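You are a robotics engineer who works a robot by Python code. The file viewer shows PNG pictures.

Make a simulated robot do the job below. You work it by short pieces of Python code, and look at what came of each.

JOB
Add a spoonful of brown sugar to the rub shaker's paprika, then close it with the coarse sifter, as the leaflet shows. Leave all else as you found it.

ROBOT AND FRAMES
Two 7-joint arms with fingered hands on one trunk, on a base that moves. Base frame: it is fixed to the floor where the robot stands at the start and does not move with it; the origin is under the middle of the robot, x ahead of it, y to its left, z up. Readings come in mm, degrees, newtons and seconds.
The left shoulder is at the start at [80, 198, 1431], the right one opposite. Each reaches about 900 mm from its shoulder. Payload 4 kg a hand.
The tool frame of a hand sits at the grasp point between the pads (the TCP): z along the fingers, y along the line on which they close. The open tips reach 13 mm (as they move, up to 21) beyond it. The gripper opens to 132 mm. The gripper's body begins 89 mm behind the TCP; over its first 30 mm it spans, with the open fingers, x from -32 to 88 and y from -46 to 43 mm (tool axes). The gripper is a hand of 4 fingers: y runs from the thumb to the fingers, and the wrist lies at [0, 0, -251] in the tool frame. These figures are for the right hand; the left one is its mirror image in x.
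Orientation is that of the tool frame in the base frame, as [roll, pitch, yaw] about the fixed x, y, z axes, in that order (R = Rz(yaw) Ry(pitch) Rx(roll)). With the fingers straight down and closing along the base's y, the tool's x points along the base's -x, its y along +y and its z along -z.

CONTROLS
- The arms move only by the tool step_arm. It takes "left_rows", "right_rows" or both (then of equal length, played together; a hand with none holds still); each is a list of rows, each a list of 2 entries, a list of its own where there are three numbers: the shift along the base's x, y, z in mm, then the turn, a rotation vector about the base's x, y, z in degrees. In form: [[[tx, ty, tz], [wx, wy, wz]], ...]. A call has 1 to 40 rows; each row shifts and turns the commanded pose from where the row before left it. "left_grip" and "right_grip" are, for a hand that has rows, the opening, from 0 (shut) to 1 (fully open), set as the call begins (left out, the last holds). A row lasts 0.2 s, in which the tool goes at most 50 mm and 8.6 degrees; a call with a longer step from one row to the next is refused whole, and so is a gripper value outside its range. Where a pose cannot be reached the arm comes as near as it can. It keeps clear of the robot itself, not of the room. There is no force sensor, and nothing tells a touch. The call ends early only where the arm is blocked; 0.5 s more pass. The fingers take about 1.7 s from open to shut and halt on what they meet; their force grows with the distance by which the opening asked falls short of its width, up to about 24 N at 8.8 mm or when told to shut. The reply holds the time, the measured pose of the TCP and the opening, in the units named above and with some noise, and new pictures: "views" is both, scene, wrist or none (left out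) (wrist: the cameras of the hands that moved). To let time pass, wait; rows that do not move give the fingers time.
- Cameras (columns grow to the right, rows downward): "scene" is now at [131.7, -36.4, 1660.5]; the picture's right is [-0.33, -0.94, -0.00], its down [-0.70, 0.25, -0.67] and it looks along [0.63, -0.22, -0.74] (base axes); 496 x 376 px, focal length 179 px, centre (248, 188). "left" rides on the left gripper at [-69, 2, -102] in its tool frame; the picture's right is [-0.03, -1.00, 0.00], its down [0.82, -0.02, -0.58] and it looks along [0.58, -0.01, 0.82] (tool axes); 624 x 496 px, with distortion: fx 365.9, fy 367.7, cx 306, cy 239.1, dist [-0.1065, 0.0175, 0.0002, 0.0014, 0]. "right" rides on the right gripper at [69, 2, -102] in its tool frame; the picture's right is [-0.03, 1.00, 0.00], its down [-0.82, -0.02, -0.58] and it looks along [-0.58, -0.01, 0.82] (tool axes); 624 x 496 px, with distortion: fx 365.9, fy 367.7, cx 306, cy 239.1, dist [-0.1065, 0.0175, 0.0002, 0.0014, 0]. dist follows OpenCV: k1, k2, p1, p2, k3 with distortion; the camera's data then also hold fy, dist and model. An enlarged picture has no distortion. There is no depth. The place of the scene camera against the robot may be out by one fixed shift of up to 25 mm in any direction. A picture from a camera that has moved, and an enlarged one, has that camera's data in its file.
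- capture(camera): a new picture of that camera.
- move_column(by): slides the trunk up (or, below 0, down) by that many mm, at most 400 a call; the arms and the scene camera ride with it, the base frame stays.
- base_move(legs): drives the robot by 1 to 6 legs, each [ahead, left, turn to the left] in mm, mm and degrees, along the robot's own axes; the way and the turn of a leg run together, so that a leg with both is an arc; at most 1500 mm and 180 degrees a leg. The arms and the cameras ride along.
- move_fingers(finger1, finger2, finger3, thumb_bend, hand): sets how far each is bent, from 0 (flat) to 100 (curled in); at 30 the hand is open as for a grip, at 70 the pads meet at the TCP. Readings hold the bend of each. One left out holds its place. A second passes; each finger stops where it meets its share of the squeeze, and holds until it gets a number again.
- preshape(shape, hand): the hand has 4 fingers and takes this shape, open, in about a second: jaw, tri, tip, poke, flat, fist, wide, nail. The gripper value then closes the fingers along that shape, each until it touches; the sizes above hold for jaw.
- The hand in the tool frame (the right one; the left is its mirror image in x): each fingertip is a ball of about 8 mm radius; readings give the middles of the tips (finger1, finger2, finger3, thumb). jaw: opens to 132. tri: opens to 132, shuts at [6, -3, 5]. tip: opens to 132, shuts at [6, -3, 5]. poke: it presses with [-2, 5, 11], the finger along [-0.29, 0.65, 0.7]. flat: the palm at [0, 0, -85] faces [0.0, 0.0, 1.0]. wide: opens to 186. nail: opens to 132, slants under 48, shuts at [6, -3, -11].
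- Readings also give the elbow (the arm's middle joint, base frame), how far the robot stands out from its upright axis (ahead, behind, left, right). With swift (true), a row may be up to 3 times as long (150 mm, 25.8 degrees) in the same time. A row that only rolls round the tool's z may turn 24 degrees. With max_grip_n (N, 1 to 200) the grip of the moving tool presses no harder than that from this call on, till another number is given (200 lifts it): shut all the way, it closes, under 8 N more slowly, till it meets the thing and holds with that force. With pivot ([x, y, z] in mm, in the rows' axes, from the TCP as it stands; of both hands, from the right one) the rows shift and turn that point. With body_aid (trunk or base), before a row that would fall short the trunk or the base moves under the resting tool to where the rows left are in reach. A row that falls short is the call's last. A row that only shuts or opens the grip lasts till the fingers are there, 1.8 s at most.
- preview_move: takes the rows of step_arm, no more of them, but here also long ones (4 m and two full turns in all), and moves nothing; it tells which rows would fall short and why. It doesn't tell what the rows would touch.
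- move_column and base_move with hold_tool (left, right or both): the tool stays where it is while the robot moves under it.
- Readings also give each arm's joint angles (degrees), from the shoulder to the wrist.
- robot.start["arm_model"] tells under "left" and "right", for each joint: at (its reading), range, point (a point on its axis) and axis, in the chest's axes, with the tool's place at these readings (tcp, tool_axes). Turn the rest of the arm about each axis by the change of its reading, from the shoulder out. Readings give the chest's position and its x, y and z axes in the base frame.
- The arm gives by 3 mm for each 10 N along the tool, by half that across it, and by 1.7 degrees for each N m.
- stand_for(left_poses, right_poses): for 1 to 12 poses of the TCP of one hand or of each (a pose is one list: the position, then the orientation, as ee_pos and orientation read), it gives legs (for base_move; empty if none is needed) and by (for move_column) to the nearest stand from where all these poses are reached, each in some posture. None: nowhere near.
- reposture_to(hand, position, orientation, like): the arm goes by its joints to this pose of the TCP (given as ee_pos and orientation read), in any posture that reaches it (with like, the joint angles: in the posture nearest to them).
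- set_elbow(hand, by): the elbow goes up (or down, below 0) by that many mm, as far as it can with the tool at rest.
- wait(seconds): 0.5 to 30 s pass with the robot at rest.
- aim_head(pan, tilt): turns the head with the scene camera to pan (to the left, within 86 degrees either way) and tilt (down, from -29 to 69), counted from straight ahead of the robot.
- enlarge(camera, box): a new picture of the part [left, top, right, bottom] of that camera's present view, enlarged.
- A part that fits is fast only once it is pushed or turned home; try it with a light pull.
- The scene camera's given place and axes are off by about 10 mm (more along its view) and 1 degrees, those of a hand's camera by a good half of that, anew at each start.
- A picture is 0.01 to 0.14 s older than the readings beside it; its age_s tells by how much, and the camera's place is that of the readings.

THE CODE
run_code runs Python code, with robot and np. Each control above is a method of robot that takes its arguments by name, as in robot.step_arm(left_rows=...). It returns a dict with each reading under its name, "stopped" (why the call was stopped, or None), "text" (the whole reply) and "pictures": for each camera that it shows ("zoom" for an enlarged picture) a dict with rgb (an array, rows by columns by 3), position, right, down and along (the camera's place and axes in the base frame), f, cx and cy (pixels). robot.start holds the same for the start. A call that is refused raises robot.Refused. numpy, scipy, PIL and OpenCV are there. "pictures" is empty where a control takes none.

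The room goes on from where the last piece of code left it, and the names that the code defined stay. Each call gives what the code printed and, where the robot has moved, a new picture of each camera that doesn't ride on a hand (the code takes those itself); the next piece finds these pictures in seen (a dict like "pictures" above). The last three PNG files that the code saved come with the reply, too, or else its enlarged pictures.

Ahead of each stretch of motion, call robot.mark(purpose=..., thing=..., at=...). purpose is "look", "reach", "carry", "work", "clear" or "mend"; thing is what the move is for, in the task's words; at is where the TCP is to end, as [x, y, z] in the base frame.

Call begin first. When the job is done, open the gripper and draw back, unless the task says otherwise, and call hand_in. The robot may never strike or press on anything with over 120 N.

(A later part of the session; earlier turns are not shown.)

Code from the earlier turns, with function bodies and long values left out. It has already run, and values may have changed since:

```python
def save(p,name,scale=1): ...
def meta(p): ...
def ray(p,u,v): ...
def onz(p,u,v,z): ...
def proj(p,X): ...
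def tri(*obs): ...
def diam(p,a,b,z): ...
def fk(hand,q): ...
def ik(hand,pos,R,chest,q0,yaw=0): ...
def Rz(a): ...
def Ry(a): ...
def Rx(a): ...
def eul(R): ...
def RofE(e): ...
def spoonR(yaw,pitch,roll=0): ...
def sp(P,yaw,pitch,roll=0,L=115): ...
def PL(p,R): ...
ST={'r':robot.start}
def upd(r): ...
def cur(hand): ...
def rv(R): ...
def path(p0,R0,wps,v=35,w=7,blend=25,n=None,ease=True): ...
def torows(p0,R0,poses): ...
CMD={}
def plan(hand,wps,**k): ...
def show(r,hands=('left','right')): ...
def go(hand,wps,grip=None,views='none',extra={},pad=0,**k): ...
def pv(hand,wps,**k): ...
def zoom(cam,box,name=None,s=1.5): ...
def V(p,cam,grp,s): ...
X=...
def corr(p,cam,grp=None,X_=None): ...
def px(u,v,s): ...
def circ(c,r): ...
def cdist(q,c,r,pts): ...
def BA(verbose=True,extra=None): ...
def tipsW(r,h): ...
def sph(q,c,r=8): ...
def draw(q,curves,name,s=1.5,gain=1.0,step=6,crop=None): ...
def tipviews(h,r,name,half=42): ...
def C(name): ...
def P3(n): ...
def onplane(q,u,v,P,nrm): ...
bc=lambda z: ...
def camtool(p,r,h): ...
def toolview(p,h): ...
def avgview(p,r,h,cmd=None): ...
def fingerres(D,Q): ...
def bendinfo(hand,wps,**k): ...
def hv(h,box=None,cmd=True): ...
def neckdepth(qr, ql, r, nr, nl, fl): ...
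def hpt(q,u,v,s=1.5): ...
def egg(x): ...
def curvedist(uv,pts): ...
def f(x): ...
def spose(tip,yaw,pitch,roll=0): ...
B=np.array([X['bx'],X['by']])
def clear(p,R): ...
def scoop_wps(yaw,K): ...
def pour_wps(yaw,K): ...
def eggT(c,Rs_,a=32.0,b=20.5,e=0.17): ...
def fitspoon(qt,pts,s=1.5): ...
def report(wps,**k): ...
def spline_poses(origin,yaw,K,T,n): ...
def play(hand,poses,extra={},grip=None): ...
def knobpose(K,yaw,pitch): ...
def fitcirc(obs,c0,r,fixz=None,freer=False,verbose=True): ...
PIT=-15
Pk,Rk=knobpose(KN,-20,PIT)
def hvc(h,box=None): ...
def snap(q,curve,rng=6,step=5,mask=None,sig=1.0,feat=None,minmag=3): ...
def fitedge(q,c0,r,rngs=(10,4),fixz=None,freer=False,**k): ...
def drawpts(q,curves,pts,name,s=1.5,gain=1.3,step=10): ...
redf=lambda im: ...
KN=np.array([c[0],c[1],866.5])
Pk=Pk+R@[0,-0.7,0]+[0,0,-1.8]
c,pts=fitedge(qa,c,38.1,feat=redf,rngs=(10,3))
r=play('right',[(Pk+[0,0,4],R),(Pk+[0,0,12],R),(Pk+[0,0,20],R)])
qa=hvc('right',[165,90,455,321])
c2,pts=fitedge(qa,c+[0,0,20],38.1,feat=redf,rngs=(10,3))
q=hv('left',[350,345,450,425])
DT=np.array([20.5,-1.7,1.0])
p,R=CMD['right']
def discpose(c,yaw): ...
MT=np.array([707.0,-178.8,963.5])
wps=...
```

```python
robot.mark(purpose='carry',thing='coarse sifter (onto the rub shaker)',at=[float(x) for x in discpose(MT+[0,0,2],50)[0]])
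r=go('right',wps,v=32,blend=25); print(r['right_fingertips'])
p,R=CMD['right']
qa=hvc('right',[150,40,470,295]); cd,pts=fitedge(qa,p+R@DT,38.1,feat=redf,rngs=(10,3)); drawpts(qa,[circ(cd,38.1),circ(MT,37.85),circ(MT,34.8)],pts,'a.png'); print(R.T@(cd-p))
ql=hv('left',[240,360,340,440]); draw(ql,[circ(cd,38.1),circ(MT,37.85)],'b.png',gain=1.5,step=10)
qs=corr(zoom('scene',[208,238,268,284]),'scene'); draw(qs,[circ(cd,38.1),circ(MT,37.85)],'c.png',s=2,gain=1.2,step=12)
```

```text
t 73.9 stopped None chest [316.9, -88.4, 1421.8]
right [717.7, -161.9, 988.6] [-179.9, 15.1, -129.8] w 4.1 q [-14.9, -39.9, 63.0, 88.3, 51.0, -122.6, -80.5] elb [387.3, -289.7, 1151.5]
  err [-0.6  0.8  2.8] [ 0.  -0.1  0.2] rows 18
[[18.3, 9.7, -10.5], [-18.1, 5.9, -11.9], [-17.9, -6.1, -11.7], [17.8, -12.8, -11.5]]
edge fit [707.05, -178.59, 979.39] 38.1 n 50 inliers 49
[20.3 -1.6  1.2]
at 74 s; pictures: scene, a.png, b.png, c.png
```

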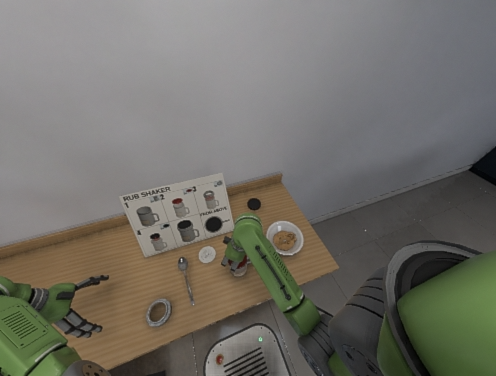

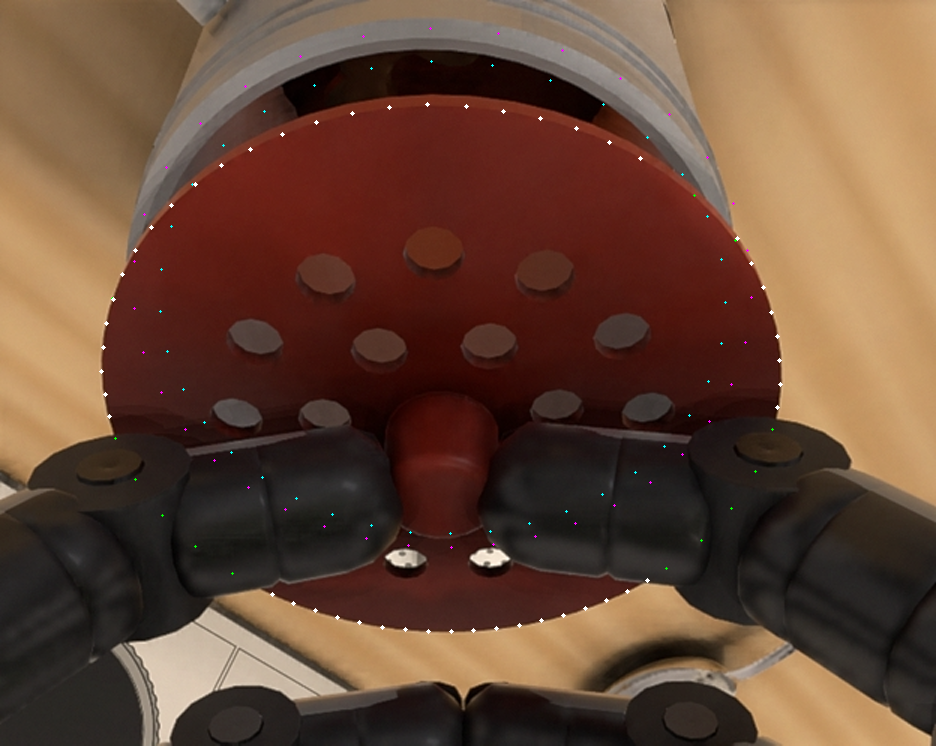

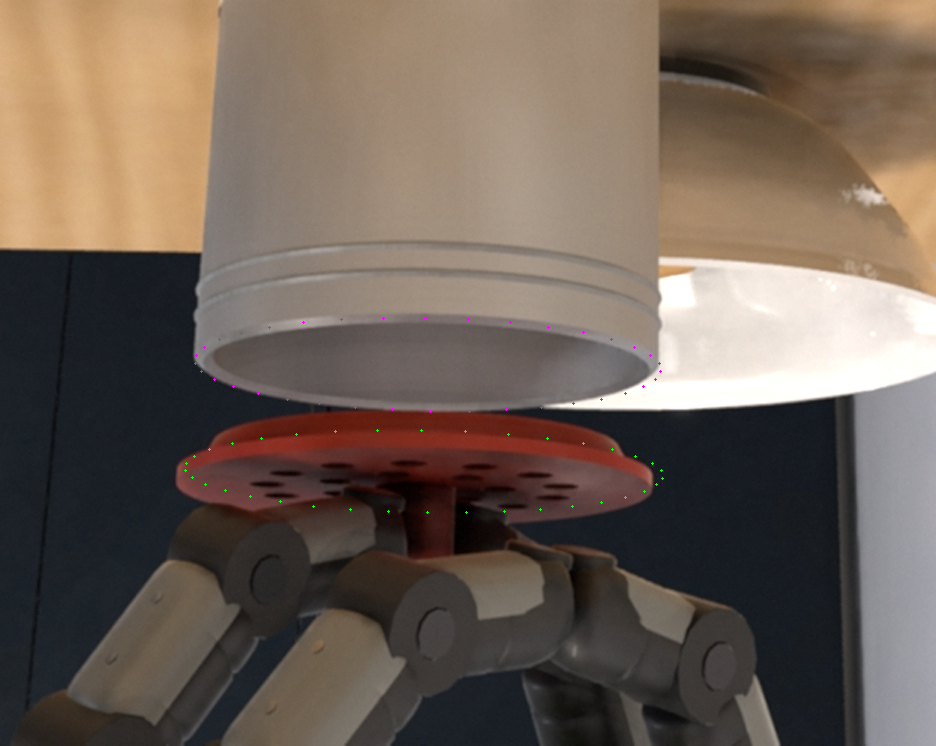

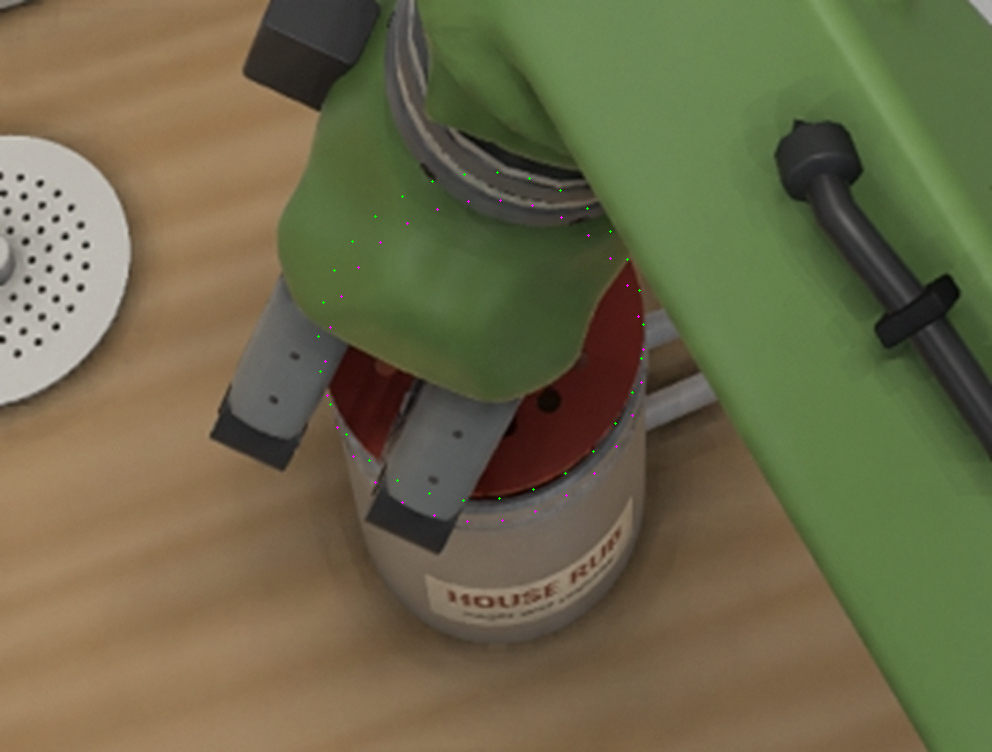

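```python
inner=[(172,192),(215,140),(290,86),(360,60),(440,50),(520,60),(600,93),(660,140),(690,178)]
for z in (961,962,963): fitcirc([(qa,inner,1.5)],MT,34.8,fixz=z)
ml=fitcirc([(ql,[(195,357),(659,371),(425,316),(425,411),(300,322),(560,328),(290,398),(570,401)],1.5)],MT,37.85,fixz=963)
print('left view offsets (x,z) in plane y=const')
for name,u0,u1,v in [('rim',195,659,363.5),('disc',176,654,475)]:
    print(name,onplane(ql,*px((u0+u1)/2,v,1.5),MT,np.array([0,1,0])))
print(cd)
```

```text
circle [707.22, -179.18, 961.0] 34.8 rms 0.36
circle [706.96, -179.43, 962.0] 34.8 rms 0.3
circle [706.7, -179.69, 963.0] 34.8 rms 0.24
circle [706.9, -180.65, 963.0] 37.85 rms 0.13
left view offsets (x,z) in plane y=const
rim [ 706.8 -178.8  963. ]
disc [ 705.6 -178.8  979.6]
[ 707.1 -178.6  979.4]
at 74 s; pictures: none, as the robot has not moved
```

```python
p,R=CMD['right']; P=p+[0.6,-0.8,0]
r=play('right',[(P+[0,0,-4],R),(P+[0,0,-9],R),(P+[0,0,-13],R),(P+[0,0,-15.5],R),(P+[0,0,-16.5],R)])
p,R=CMD['right']
qa=hvc('right',[150,40,470,295]); cd,pts=fitedge(qa,p+R@DT,38.1,feat=redf,rngs=(10,3)); drawpts(qa,[circ(cd,38.1)],[],'a.png'); print(R.T@(cd-p))
ql=hv('left',[250,362,330,426]); draw(ql,[],'b.png',gain=1.5,step=10)
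```

```text
t 75.4 stopped None chest [316.8, -88.3, 1421.9]
right [717.9, -162.3, 971.8] [-179.9, 15.1, -129.8] w 4.1 q [-14.7, -39.1, 60.2, 88.0, 49.0, -119.1, -83.1] elb [383.8, -289.0, 1146.5]
  err [-1.   1.2  2.5] [ 0.  -0.1  0.2] rows 5
edge fit [707.84, -179.45, 963.06] 38.1 n 49 inliers 48
[20.2 -1.8  1. ]
at 75 s; pictures: scene, a.png, b.png
```

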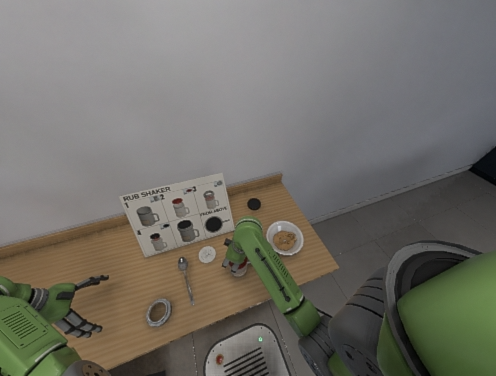

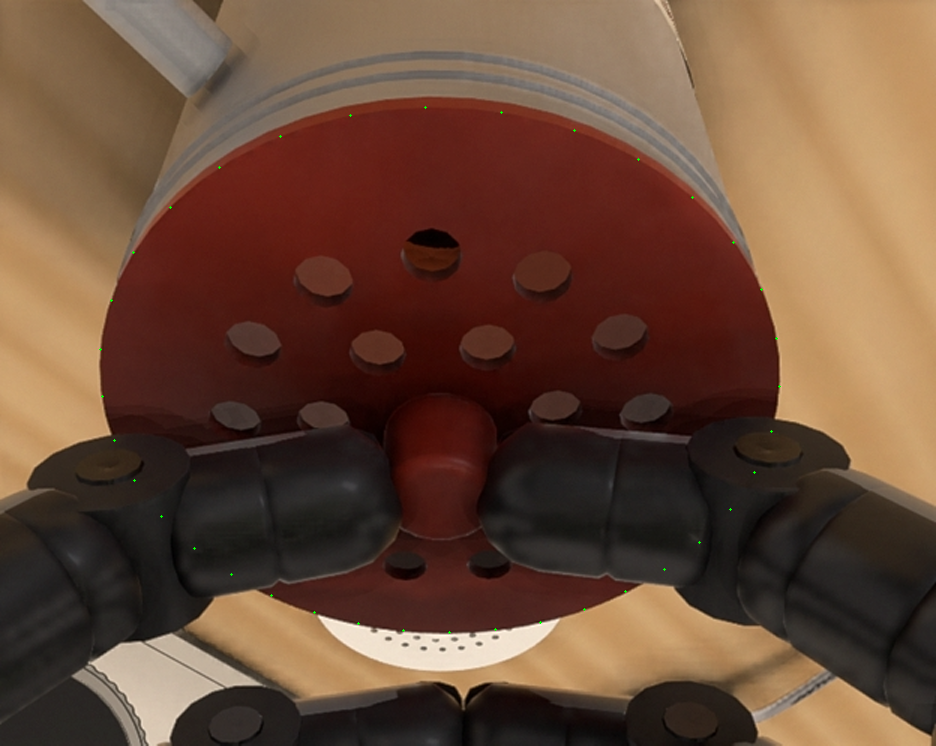

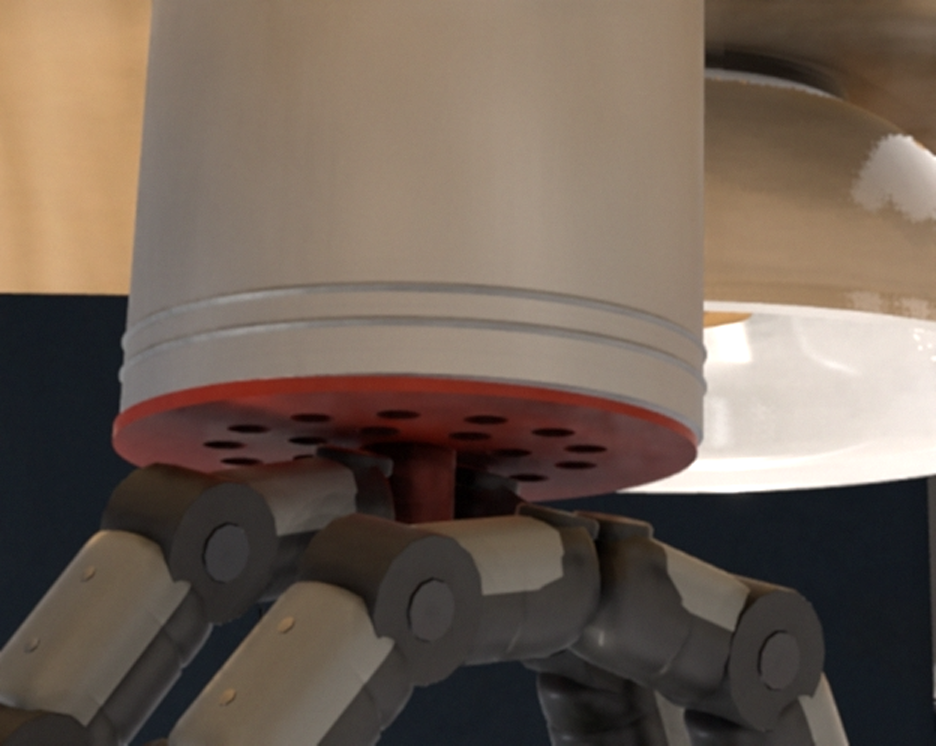

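```python
robot.mark(purpose='clear',thing='coarse sifter (red)',at=[718,-163,1000])
r=upd(robot.step_arm(right_rows=[[[0,0,0],[0,0,0]]],right_grip=0.22,views='none')); print(r['right_gripper_width'],r['right_ee_pos'])
p,R=CMD['right']; CMD['right']=(p+[-0.6,0.8,2.2],R)
print('handle')
print(tri((C('zs'),*px(706,321,2)),(C('zr'),*px(184,519,1.5)),(C('zs_mug'),*px(835,309,2))))
print(tri((C('zs'),*px(697,434,2)),(C('zr'),*px(181,287,1.5)),(C('zs_mug'),*px(819,376,2))))
for u,v in [(166,330),(167,470),(240,533),(335,534),(240,272),(297,264)]: print(onplane(C('zr'),*px(u,v,1.5),np.array([706.5,0,0]),np.array([1,0,0])))
ch=ST['r']['chest position']; ql0=np.array(ST['r']['left_joint angles'])
for yaw in (90,135,180):
    print('ring',yaw,ik('left',[656.5,144,875],spoonR(yaw,0),ch,ql0))
for yaw in (270,180,90,0,-30):
    print('top',yaw,ik('left',[707,-179,968],spoonR(yaw,0),ch,np.array([-40,-20,70,50,110,140,yaw-115.])))
print(ik('right',[706,-243,905],spoonR(-90,55),ch,np.array([28,-20,60,50,90,-130,30.])))
```

```text
28.5 [717.7, -162.4, 971.3]
handle
(array([ 706.3, -250.6,  932.4]), [0.2, 0.2, 0.2])
(array([ 705.3, -247. ,  884.1]), [0.9, 0.7, 0.4])
[ 706.5 -250.7  893. ]
[ 706.5 -253.1  922.7]
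[ 706.5 -238.9  935.1]
[ 706.5 -219.2  935.3]
[ 706.5 -232.2  879.7]
[ 706.5 -218.7  877.8]
ring 90 (array([  7.4, -43.4,  56.1,  80.6, 142.1, 114.4, -45.3]), np.float64(0.004692322141205446))
ring 135 (array([  7.4, -40.8,  51.3,  84.3, 141. , 116.6,  -1.4]), np.float64(0.0063047490323251245))
ring 180 (array([  7.4, -38.3,  46.6,  87.8, 139.9, 118.6,  42.5]), np.float64(0.00804556036743699))
top 270 (array([-42.8,  -7.3,  52.4,  62.2, 128.2, 137.1, 171. ]), np.float64(0.0028327368173437215))
top 180 (array([-42.8, -10.1,  59.3,  55.9, 131. , 133.1,  83.8]), np.float64(0.001407850360260235))
top 90 (array([-42.8, -10.1,  59.3,  55.9, 131. , 133.1,  -6.2]), np.float64(0.001407573926912449))
top 0 (array([-42.8, -10.1,  59.3,  55.9, 131. , 133.1, -96.2]), np.float64(0.0014079191105665788))
top -30 (array([ -42.8,  -10.1,   59.3,   55.9,  131. ,  133.1, -126.2]), np.float64(0.0014080674165259134))
(array([  27.8,  -21.8,   54.7,   45.5,   97.6, -132.9,   22.9]), np.float64(0.00038643999076437726))
at 77 s; pictures: scene
```

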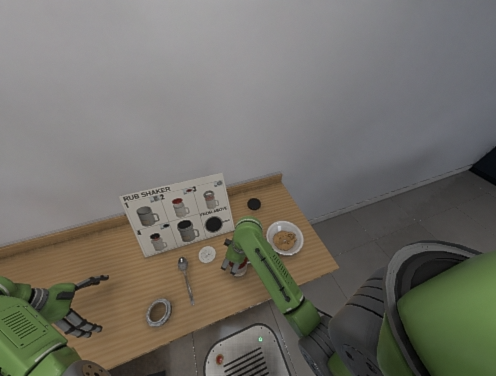

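```python
def handmodel(op=0):
    S=[]
    for x in (-18,18):
        for sg in (-1,1):
            J=np.array([[x,sg*(11+op),-11,8],[x,sg*(33+op),-17,10],[x,sg*(54+op*.5),-45,10],[x,sg*31,-95,11]],float)
            for i in range(3):
                for t in np.linspace(0,1,4): S.append(J[i]*(1-t)+J[i+1]*t)
            S.append([x,sg*(6+op),-3,4])
    for x in np.linspace(-25,25,4):
        for y in np.linspace(-36,36,5):
            for z in (-95,-112,-128): S.append([x,y,z,10])
    for z in np.linspace(-150,-251,5): S.append([0,0,z,43])
    for x in (60,78):
        for z in (-99,-120): S.append([x,0,z,14])
    return np.array(S)
HM=np.vstack([handmodel(0),handmodel(10)])
bowl_rz=np.array([(r_,np.interp(r_,[0,36,45,60,70,76,84],[859,859,866,878,892,905,912])) for r_ in np.linspace(0,84,30)])
def hclear(p,R):
    W=p+HM[:,:3]@R.T; rad=HM[:,3]
    rb=np.linalg.norm(W[:,:2]-B-[0,-2],axis=1); db=np.sqrt((rb[:,None]-bowl_rz[:,0])**2+(W[:,2:3]-bowl_rz[:,1])**2).min(1)-rad
    rm=np.linalg.norm(W[:,:2]-MT[:2],axis=1); dm=np.hypot((rm-38).clip(0),(W[:,2]-965).clip(0))-rad
    sw=np.array([(62,944),(62,955),(70,962),(78,972),(78,990),(78,1010),(78,1025),(72,1040),(92,1048),(92,1070),(92,1100)])
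    ds=np.sqrt(((rm[:,None]-sw[:,0]).clip(0))**2+(W[:,2:3]-sw[:,1])**2).min(1)-rad
    return np.array([db.min(),dm.min(),ds.min(),(W[:,2]-rad-860).min()])
def hold(az,phi,zb,pair=18,back=0):
    R=spoonR(az-180,90-phi); P=np.array([706,np.interp(zb,[893,923],[-250.7,-253]),zb])-R@[pair,0,-10+back]; return P,R
res=[]
for az in range(30,100,10):
    for phi in (10,15,20,25,30,35,40):
        for zb,pair in [(915,18),(921,18),(895,-18),(906,0)]:
            P,R=hold(az,phi,zb,pair); c_=hclear(P,R); res.append((min(c_[0],c_[1]+5,c_[2],c_[3]+3),az,phi,zb,pair,c_))
for x in sorted(res,key=lambda x:-x[0])[:14]:
    P,R=hold(*x[1:5]); print(x[1:],ik('right',P,R,ch,np.array([28,-20,60,50,90,-130,30.])))
```

```text
(40, 10, 915, 18, array([13.8,  8.4, 16.3, 10.8])) (array([ 44.1, -41.2,  44.5,  54.9, 113.3, -95.5,  -1.8]), np.float64(0.0023484871898059854))
(40, 15, 915, 18, array([15.3,  8.3, 14.9, 12. ])) (array([ 43.1, -44.5,  46.5,  59.9, 107.1, -92. ,   1.3]), np.float64(0.0025046024203294274))
(40, 20, 915, 18, array([16.2,  8.1, 12.7, 13.5])) (array([ 41.5, -47.4,  48. ,  64.6, 100.8, -88.6,   4.9]), np.float64(0.0027124527990684483))
(90, 40, 921, 18, array([15.9, 26.9, 11.7, 24.9])) (array([  27.9,  -22.9,   55.5,   48.3,   92.9, -132.2,   23. ]), np.float64(0.00024607446525116777))
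(50, 10, 915, 18, array([11.5, 15.6, 17.9, 10.8])) (array([  44.3,  -33.9,   44.4,   49.1,  113.5, -107.5,    3.8]), np.float64(0.001504967793340354))
(50, 15, 915, 18, array([11.2, 15.5, 17. , 12. ])) (array([  43.5,  -37.5,   46.8,   53.9,  107.8, -104.4,    6.2]), np.float64(0.0015731385688829529))
(90, 40, 915, 18, array([10.8, 26.4, 12.1, 18.9])) (array([  27.8,  -22.1,   54.2,   48.1,   92.1, -131.1,   21.8]), np.float64(0.0003242225995474228))
(50, 10, 921, 18, array([10.5, 15.9, 11.9, 16.8])) (array([  44.3,  -35. ,   45.4,   50.2,  113.6, -107.9,    4.9]), np.float64(0.0014596258146110344))
(40, 25, 915, 18, array([13.1,  7.9, 10.4, 14.8])) (array([ 39.4, -49.7,  49.3,  69. ,  94.3, -85.5,   9.1]), np.float64(0.0029490924352181557))
(50, 20, 915, 18, array([10.4, 15.3, 15.6, 13.5])) (array([  42.2,  -40.5,   48.8,   58.6,  102.1, -101.4,    9. ]), np.float64(0.0017454168971413355))
(40, 10, 921, 18, array([16.3,  8.8, 10.4, 16.8])) (array([ 44.2, -42.3,  45.3,  56.1, 113.2, -95.8,  -0.7]), np.float64(0.0023292270309506606))
(50, 15, 921, 18, array([10.2, 15.9, 11.3, 18. ])) (array([  43.5,  -38.4,   47.7,   55. ,  108. , -104.8,    7.3]), np.float64(0.0015546589935444349))
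(80, 40, 921, 18, array([ 9.9, 25.9, 11.4, 24.9])) (array([  30.2,  -29.8,   56.2,   55.2,   90.1, -124. ,   23.7]), np.float64(0.0006323661568937311))
(90, 35, 921, 18, array([ 9.6, 26.5, 18.2, 23.5])) (array([  29.5,  -19.8,   53.6,   43.9,   97.6, -134.2,   21.9]), np.float64(0.0005390812182129593))
at 77 s; pictures: none, as the robot has not moved
```

```python
PH,RH=hold(90,38,920,18); print(PH,hclear(PH,RH))
p,R=CMD['right']
wr=[(p+[3,0,28],R),([775,-235,1005],spoonR(-15,0)),([745,-300,985],spoonR(-80,35)),(PH-RH@[0,0,32]+[0,0,8],RH)]
pr_=path(p,R,wr,v=30,w=7.5,blend=22); q=np.array(ST['r']['right_joint angles'])
for pp,RR in pr_:
    q,e=ik('right',pp,RR,ch,q); print(pp,hclear(pp,RR)[[0,1,3]].round(0),q.round(0))
CMD['left']=(np.array([715.6,288.0,1000.0]),RofE(ST['r']['left_orientation']))
G=np.array([X['gx'],X['gy']]); RLg=spoonR(110,0); PLh=np.r_[G,875+38]
wl=[([680,190,945],spoonR(103,0)),(PLh,RLg)]
pl_=path(*CMD['left'],wl,v=25,w=5,blend=25,n=len(pr_)); q=np.array(ST['r']['left_joint angles'])
for pp,RR in pl_[::3]+pl_[-1:]:
    q,e=ik('left',pp,RR,ch,q); print('L',pp,q.round(0))
print(robot.preview_move(right_rows=torows(p,R,pr_),left_rows=torows(*CMD['left'],pl_))['text'])
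```

```text
[ 706.  -256.   899.7] [12.6 26.6 15.3 23.3]
[ 719.3 -162.7  981.3] [144.  11. 116.] [ -14.  -39.   62.   87.   51. -121.  -82.]
[ 722.3 -164.7  995.6] [149.  25. 130.] [ -14.  -39.   65.   87.   52. -125.  -78.]
[ 727.7 -171.3 1000.1] [146.  30. 135.] [ -14.  -39.   67.   84.   52. -126.  -72.]
[ 733.4 -179.1 1000.7] [140.  31. 136.] [ -13.  -38.   69.   82.   51. -127.  -65.]
[ 739.2 -186.9 1001.3] [134.  32. 137.] [ -13.  -37.   71.   79.   51. -129.  -58.]
[ 745.  -194.7 1001.9] [130.  33. 138.] [ -12.  -36.   72.   75.   51. -130.  -51.]
[ 750.8 -202.5 1002.5] [126.  35. 139.] [ -11.  -35.   74.   72.   51. -131.  -44.]
[ 756.6 -210.3 1003.1] [123.  36. 140.] [ -11.  -33.   76.   68.   51. -133.  -37.]
[ 762.4 -218.  1003.7] [121.  38. 141.] [ -10.  -31.   77.   64.   51. -134.  -30.]
[ 768.2 -225.8 1004.3] [119.  41. 142.] [  -9.  -29.   79.   59.   51. -135.  -24.]
[ 773.  -233.4 1004.6] [115.  45. 143.] [  -7.  -27.   80.   55.   52. -137.  -17.]
[ 772.6 -240.2 1003.4] [109.  48. 141.] [  -5.  -26.   81.   51.   55. -137.  -12.]
[ 769.6 -246.6 1001.4] [101.  49. 138.] [  -2.  -26.   83.   47.   58. -138.   -7.]
[ 766.7 -253.   999.5] [ 95.  51. 134.] [   1.  -25.   85.   43.   62. -139.   -3.]
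[ 763.7 -259.4  997.5] [ 89.  54. 131.] [   4.  -25.   86.   40.   65. -139.    1.]
[ 760.8 -265.8  995.5] [ 84.  57. 128.] [   7.  -25.   87.   36.   68. -139.    5.]
[ 757.8 -272.2  993.6] [ 80.  60. 125.] [  10.  -24.   88.   33.   71. -139.    9.]
[ 754.9 -278.6  991.6] [ 76.  64. 122.] [  13.  -24.   88.   30.   74. -138.   12.]
[ 751.9 -285.   989.6] [ 73.  68. 119.] [  16.  -23.   89.   28.   76. -138.   15.]
[ 749.  -291.4  987.7] [ 69.  72. 116.] [  19.  -23.   89.   25.   79. -137.   19.]
[ 745.4 -297.   984.6] [ 64.  75. 113.] [  22.  -23.   89.   23.   81. -136.   21.]
[ 735.8 -295.5  971.3] [52. 68. 98.] [  25.  -25.   88.   22.   84. -134.   21.]
[ 721.6 -288.7  950.4] [36. 58. 76.] [  28.  -26.   84.   22.   87. -132.   18.]
[ 711.  -283.6  934.7] [25. 54. 59.] [  31.  -26.   81.   21.   89. -131.   15.]
[ 706.  -281.2  927.4] [19. 52. 51.] [  32.  -26.   80.   20.   90. -130.   14.]
L [714.8 285.8 998.7] [ 39. -19.  76.  46. 132. 153. -98.]
L [708.4 268.2 988.9] [ 36. -24.  74.  55. 133. 150. -91.]
L [701.5 249.1 978.2] [ 32. -29.  71.  64. 133. 146. -82.]
L [694.5 229.9 967.4] [ 28. -33.  68.  72. 133. 142. -73.]
L [687.6 210.8 956.7] [ 22. -36.  64.  78. 132. 138. -63.]
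L [680.1 192.  945.6] [ 17. -38.  61.  83. 131. 134. -54.]
L [671.8 173.8 933.8] [ 13. -40.  58.  86. 132. 132. -46.]
L [662.8 156.1 921.6] [ 10. -41.  55.  89. 134. 129. -38.]
L [656.5 143.7 913. ] [  7. -41.  53.  90. 135. 127. -32.]
L [656.5 143.7 913. ] [  7. -41.  53.  90. 135. 127. -32.]
every row is in reach
left fingertips at the last pose, as now bent (base frame): [[581.0, 136.0, 908.0], [593.0, 102.0, 908.0], [732.0, 153.0, 908.0], [720.0, 187.0, 908.0]]
right fingertips at the last pose, as now bent (base frame): [[729.0, -279.0, 947.0], [729.0, -301.0, 918.0], [685.0, -302.0, 918.0], [684.0, -279.0, 947.0]]
at 77 s; pictures: scene
```

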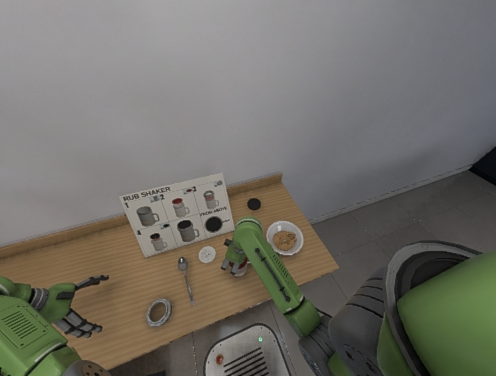

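```python
wl=[([715,175,945],spoonR(103,0)),(PLh,RLg)]
pl_=path(*CMD['left'],wl,v=25,w=5,blend=30,n=len(pr_))
def play2(pl_,pr_,lg=None,rg=None,extra={}):
    a=dict(left_rows=torows(*CMD['left'],pl_),right_rows=torows(*CMD['right'],pr_),views='none'); a.update(extra)
    if lg is not None: a['left_grip']=lg
    if rg is not None: a['right_grip']=rg
    r=upd(robot.step_arm(**a)); show(r)
    if r['stopped']: CMD.clear(); print(r['text'])
    else: CMD['left']=pl_[-1]; CMD['right']=pr_[-1]
    for h,ps in (('left',pl_),('right',pr_)):
        p,R=cur(h); print('  err',h,p-ps[-1][0],rv(R@ps[-1][1].T))
    return r
robot.mark(purpose='reach',thing="rub shaker's handle (right hand) and ring (left hand)",at=[float(x) for x in PH])
r=play2(pl_,pr_,lg=0.77)
if not r['stopped']:
    HB=np.array([[706.3,-219,935.2],[706.3,-240,935.2],[706.3,-250.6,932.4],[706.3,-253,922.7],[706,-250.7,893],[705.5,-247,884],[706,-232,879.7]])
    qa=hvc('right'); pr20=qa; draw(qa,[HB,circ(MT+[0,0,2],38.1)],'a.png',gain=1.3,step=10)
    ql=hvc('left'); pl20=ql; draw(ql,[circ(np.r_[G,X['gz']+2],X['gr']),circ(np.r_[G,X['gz1']+2],X['gro'])]+[sph(ql,t) for t in tipsW(r,'left')],'b.png',gain=1.3,step=10)
    qs=corr(zoom('scene',[208,238,288,299]),'scene'); draw(qs,[HB],'c.png',s=2,gain=1.2,step=12); print(r['left_fingertips'])
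```

```text
t 82.6 stopped None chest [317.1, -89.0, 1424.7]
left [657.5, 143.4, 913.6] [179.9, 0.4, -70.0] w 98.8 q [7.4, -41.2, 52.3, 90.1, 134.8, 126.7, -32.4] elb [353.1, 104.3, 1139.0]
right [707.9, -281.0, 926.5] [179.8, -52.0, 90.1] w 29.0 q [31.9, -26.1, 79.5, 20.2, 89.8, -128.9, 12.9] elb [467.6, -331.4, 1201.9]
  err left [ 1.  -0.3  0.6] [0.3 0.2 0. ]
  err right [ 1.9  0.2 -0.9] [ 0.  -0.1 -0.1]
[[-17.7, 58.8, 5.5], [17.7, 59.5, 4.6], [17.5, -58.5, 5.3], [-18.4, -59.3, 4.5]]
at 83 s; pictures: scene, a.png, b.png, c.png
```

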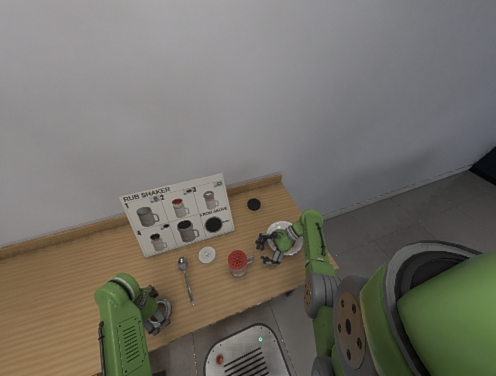

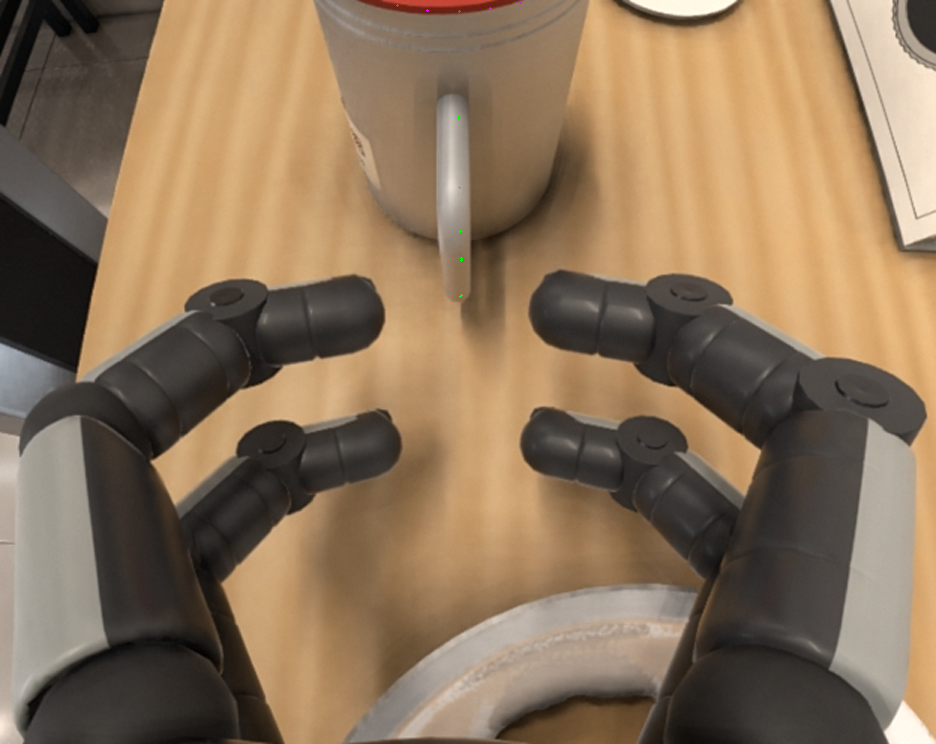

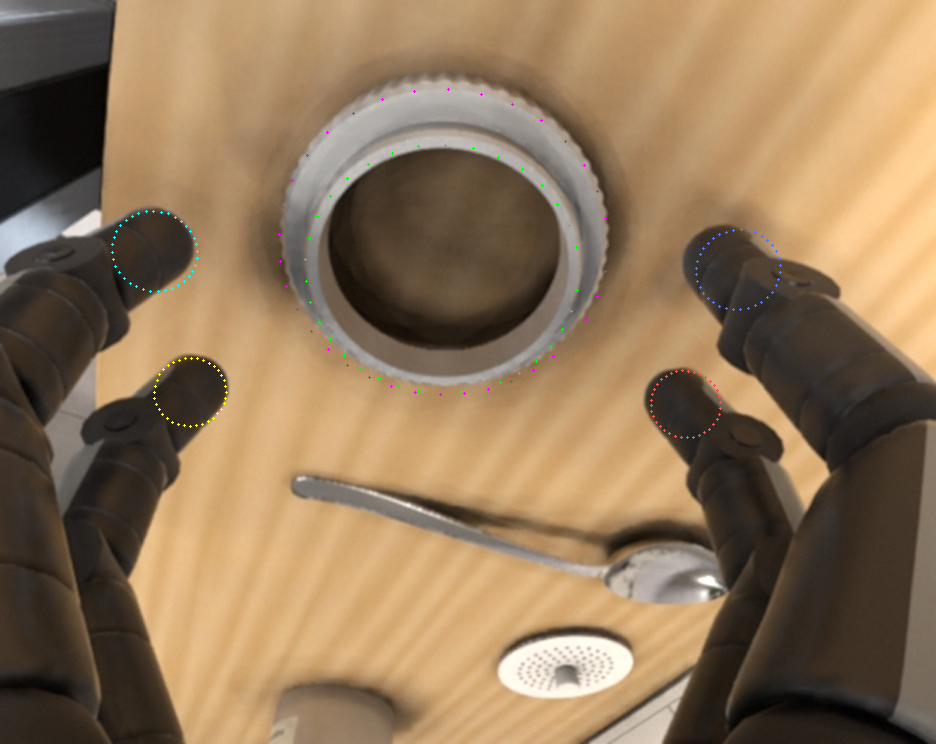

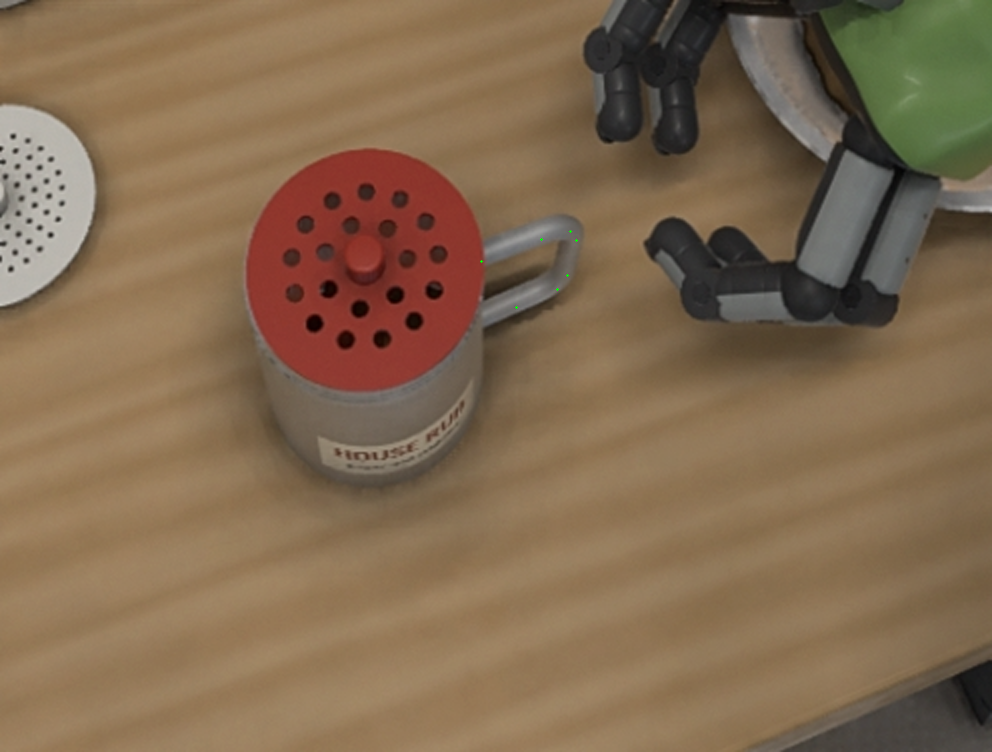

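```python
ql=hvc('left',[170,35,430,242]); 
ql=hvc('left',[150,35,440,266])
cn,pts=fitedge(ql,np.r_[G+[0,3],X['gz']+1],X['gr'],rngs=(14,4),mask=lambda i,uv:uv[1]>270)
ci,pts2=fitedge(ql,cn,X['gri'],rngs=(6,3))
drawpts(ql,[circ(ci,X['gr']),circ(ci,X['gri']),circ(ci-[0,0,11.6],X['gro']),circ(ci-[0,0,27.8],X['gro'])],pts2,'a.png',gain=1.2)
for u,v in [(453,110),(454,200),(456,260)]: print(onz(pr20,*px(u,v,1.5),935 if v<230 else 925))
```

```text
edge fit [658.1, 144.73, 881.19] 33.79 n 37 inliers 30
edge fit [656.16, 145.39, 885.2] 31.1 n 72 inliers 72
[ 704.9 -216.4  935. ]
[ 705.  -243.6  935. ]
[ 705.2 -254.7  925. ]
at 83 s; pictures: a.png
```

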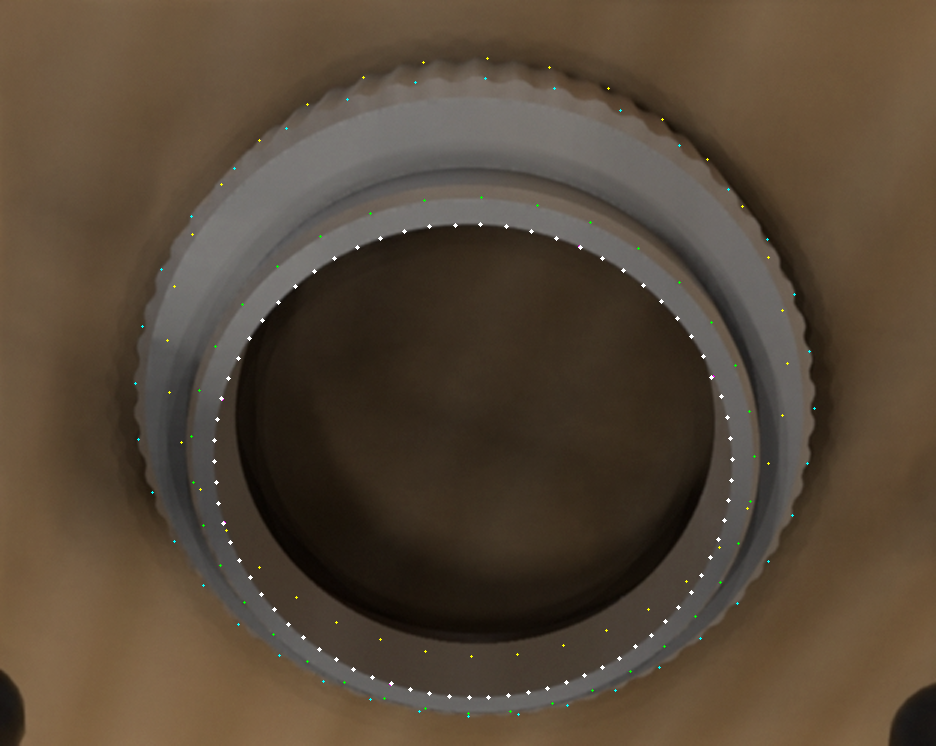

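```python
PH=np.array([705.0,-256.6,900.2]); PLg=np.array([656.2,145.4,873.2])
pl_=path(*CMD['left'],[(PLg,RLg)],n=7); pr_=path(*CMD['right'],[(PH,RH)],n=7)
r=play2(pl_,pr_)
qa=hvc('right',[150,0,470,254]); draw(qa,[HB+[-1.3,0,0]]+[sph(qa['tool'],np.array(t)) for t in []],'a.png',gain=1.3,step=10)
ql=hvc('left'); ci,pts2=fitedge(ql,ci,X['gri'],rngs=(6,3)); draw(ql,[circ(ci,X['gri'])]+[sph(ql,PLg+RLg@t) for t in r['left_fingertips']],'b.png',gain=1.3,step=10); print(ci-PLg)
qs=corr(zoom('scene',[218,238,288,291]),'scene'); draw(qs,[],'c.png',s=2,gain=1.2,step=12)
```

```text
t 84.9 stopped None chest [316.6, -89.0, 1424.7]
left [656.5, 144.7, 873.5] [-180.0, 0.3, -70.0] w 98.6 q [8.0, -37.8, 45.6, 88.0, 140.1, 117.9, -27.7] elb [349.4, 102.2, 1130.0]
right [706.4, -256.6, 897.1] [179.9, -51.9, 90.3] w 29.0 q [28.6, -25.7, 74.1, 22.2, 86.6, -122.1, 8.9] elb [463.5, -323.3, 1187.9]
  err left [ 0.3 -0.7  0.3] [0.3 0.1 0. ]
  err right [ 1.4  0.  -3.1] [-0.1 -0.1  0.2]
edge fit [657.02, 144.95, 884.9] 31.1 n 71 inliers 71
[ 0.8 -0.5 11.7]
at 85 s; pictures: scene, a.png, b.png, c.png
```

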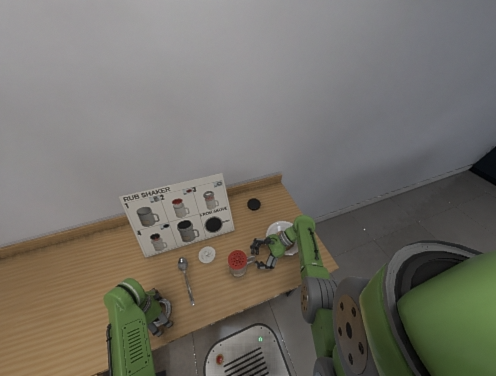

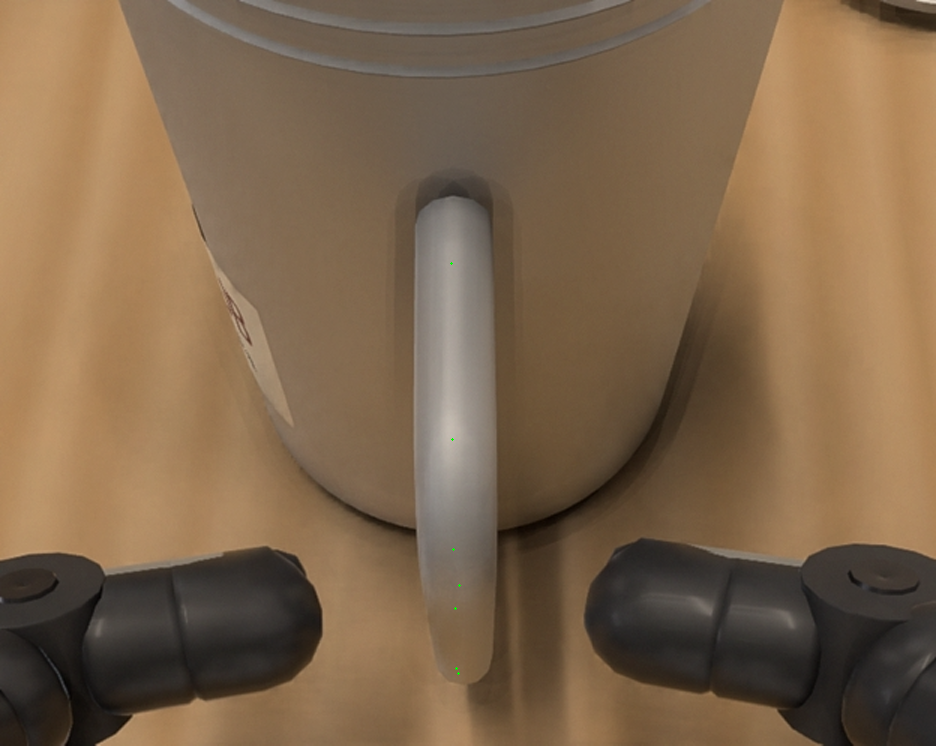

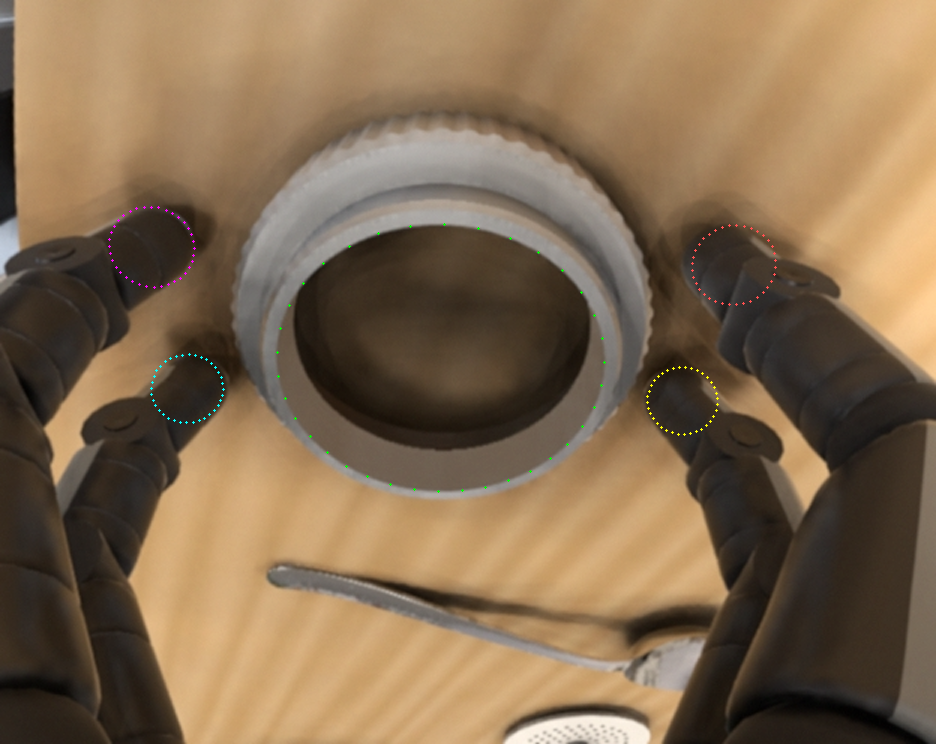

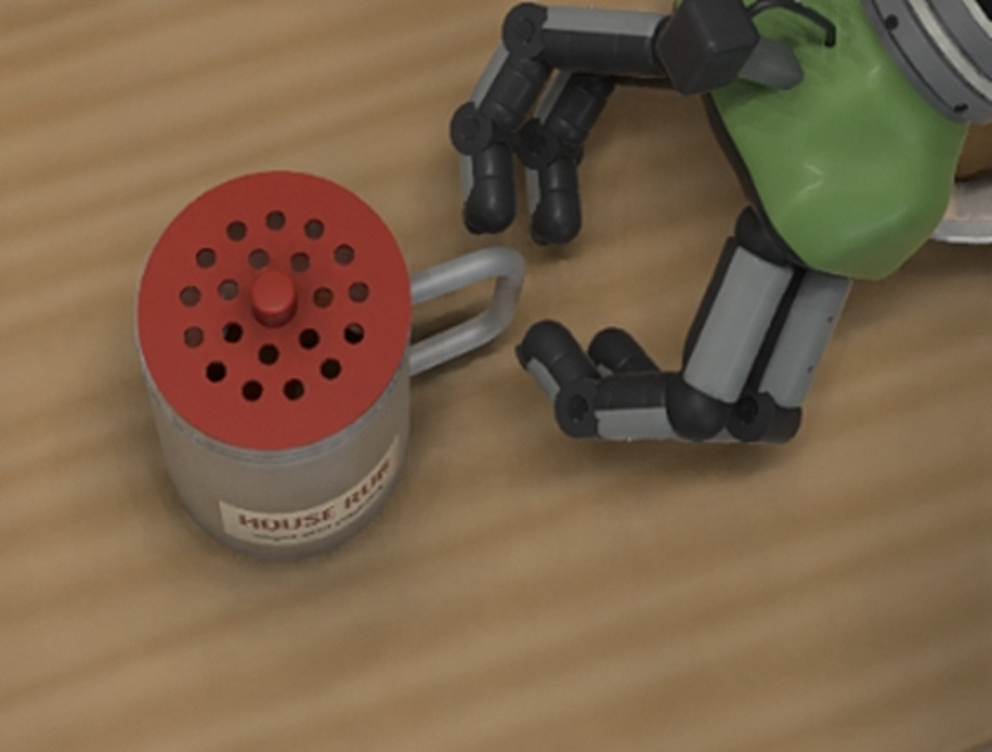

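```python
PH=PH+[0,1.2,0.8]; PLg=PLg+[0.5,-0.3,0]
r=play2([(PLg,RLg)]*6,[(PH,RH)]*6,lg=0,rg=0,extra=dict(max_grip_n=14)); print(r['left_fingertips'],r['right_fingertips'])
qa=hvc('right',[150,0,470,254]); draw(qa,[HB+[-1.3,0,0]],'a.png',gain=1.3,step=10)
ql=hvc('left'); ci,pts2=fitedge(ql,ci,X['gri'],rngs=(6,3)); draw(ql,[circ(ci,X['gri'])],'b.png',gain=1.3,step=10); print(ci-PLg)
qs=corr(zoom('scene',[218,238,288,291]),'scene'); draw(qs,[],'c.png',s=2,gain=1.2,step=12)
```

```text
t 86.6 stopped None chest [316.7, -89.0, 1424.6]
left [656.7, 145.3, 873.8] [179.8, 0.3, -70.0] w 75.5 q [7.8, -37.7, 45.8, 87.7, 139.9, 118.2, -27.8] elb [351.9, 103.3, 1129.5]
right [706.4, -255.8, 898.5] [179.9, -52.0, 90.1] w 2.8 q [28.3, -26.0, 74.3, 22.3, 86.6, -122.0, 9.0] elb [459.8, -324.8, 1188.4]
  err left [0.  0.2 0.6] [0.2 0.3 0. ]
  err right [ 1.4 -0.4 -2.5] [ 0.  -0.1  0. ]
[[-18.0, 45.0, 5.2], [18.5, 44.3, 4.8], [17.7, -46.7, 4.8], [-18.1, -46.8, 4.9]] [[18.1, 7.6, -11.6], [-18.7, 5.8, -11.8], [-18.3, -6.1, -12.5], [17.6, -10.4, -12.2]]
edge fit [657.17, 145.24, 884.69] 31.1 n 71 inliers 71
[ 0.5  0.1 11.5]
at 87 s; pictures: scene, a.png, b.png, c.png
```

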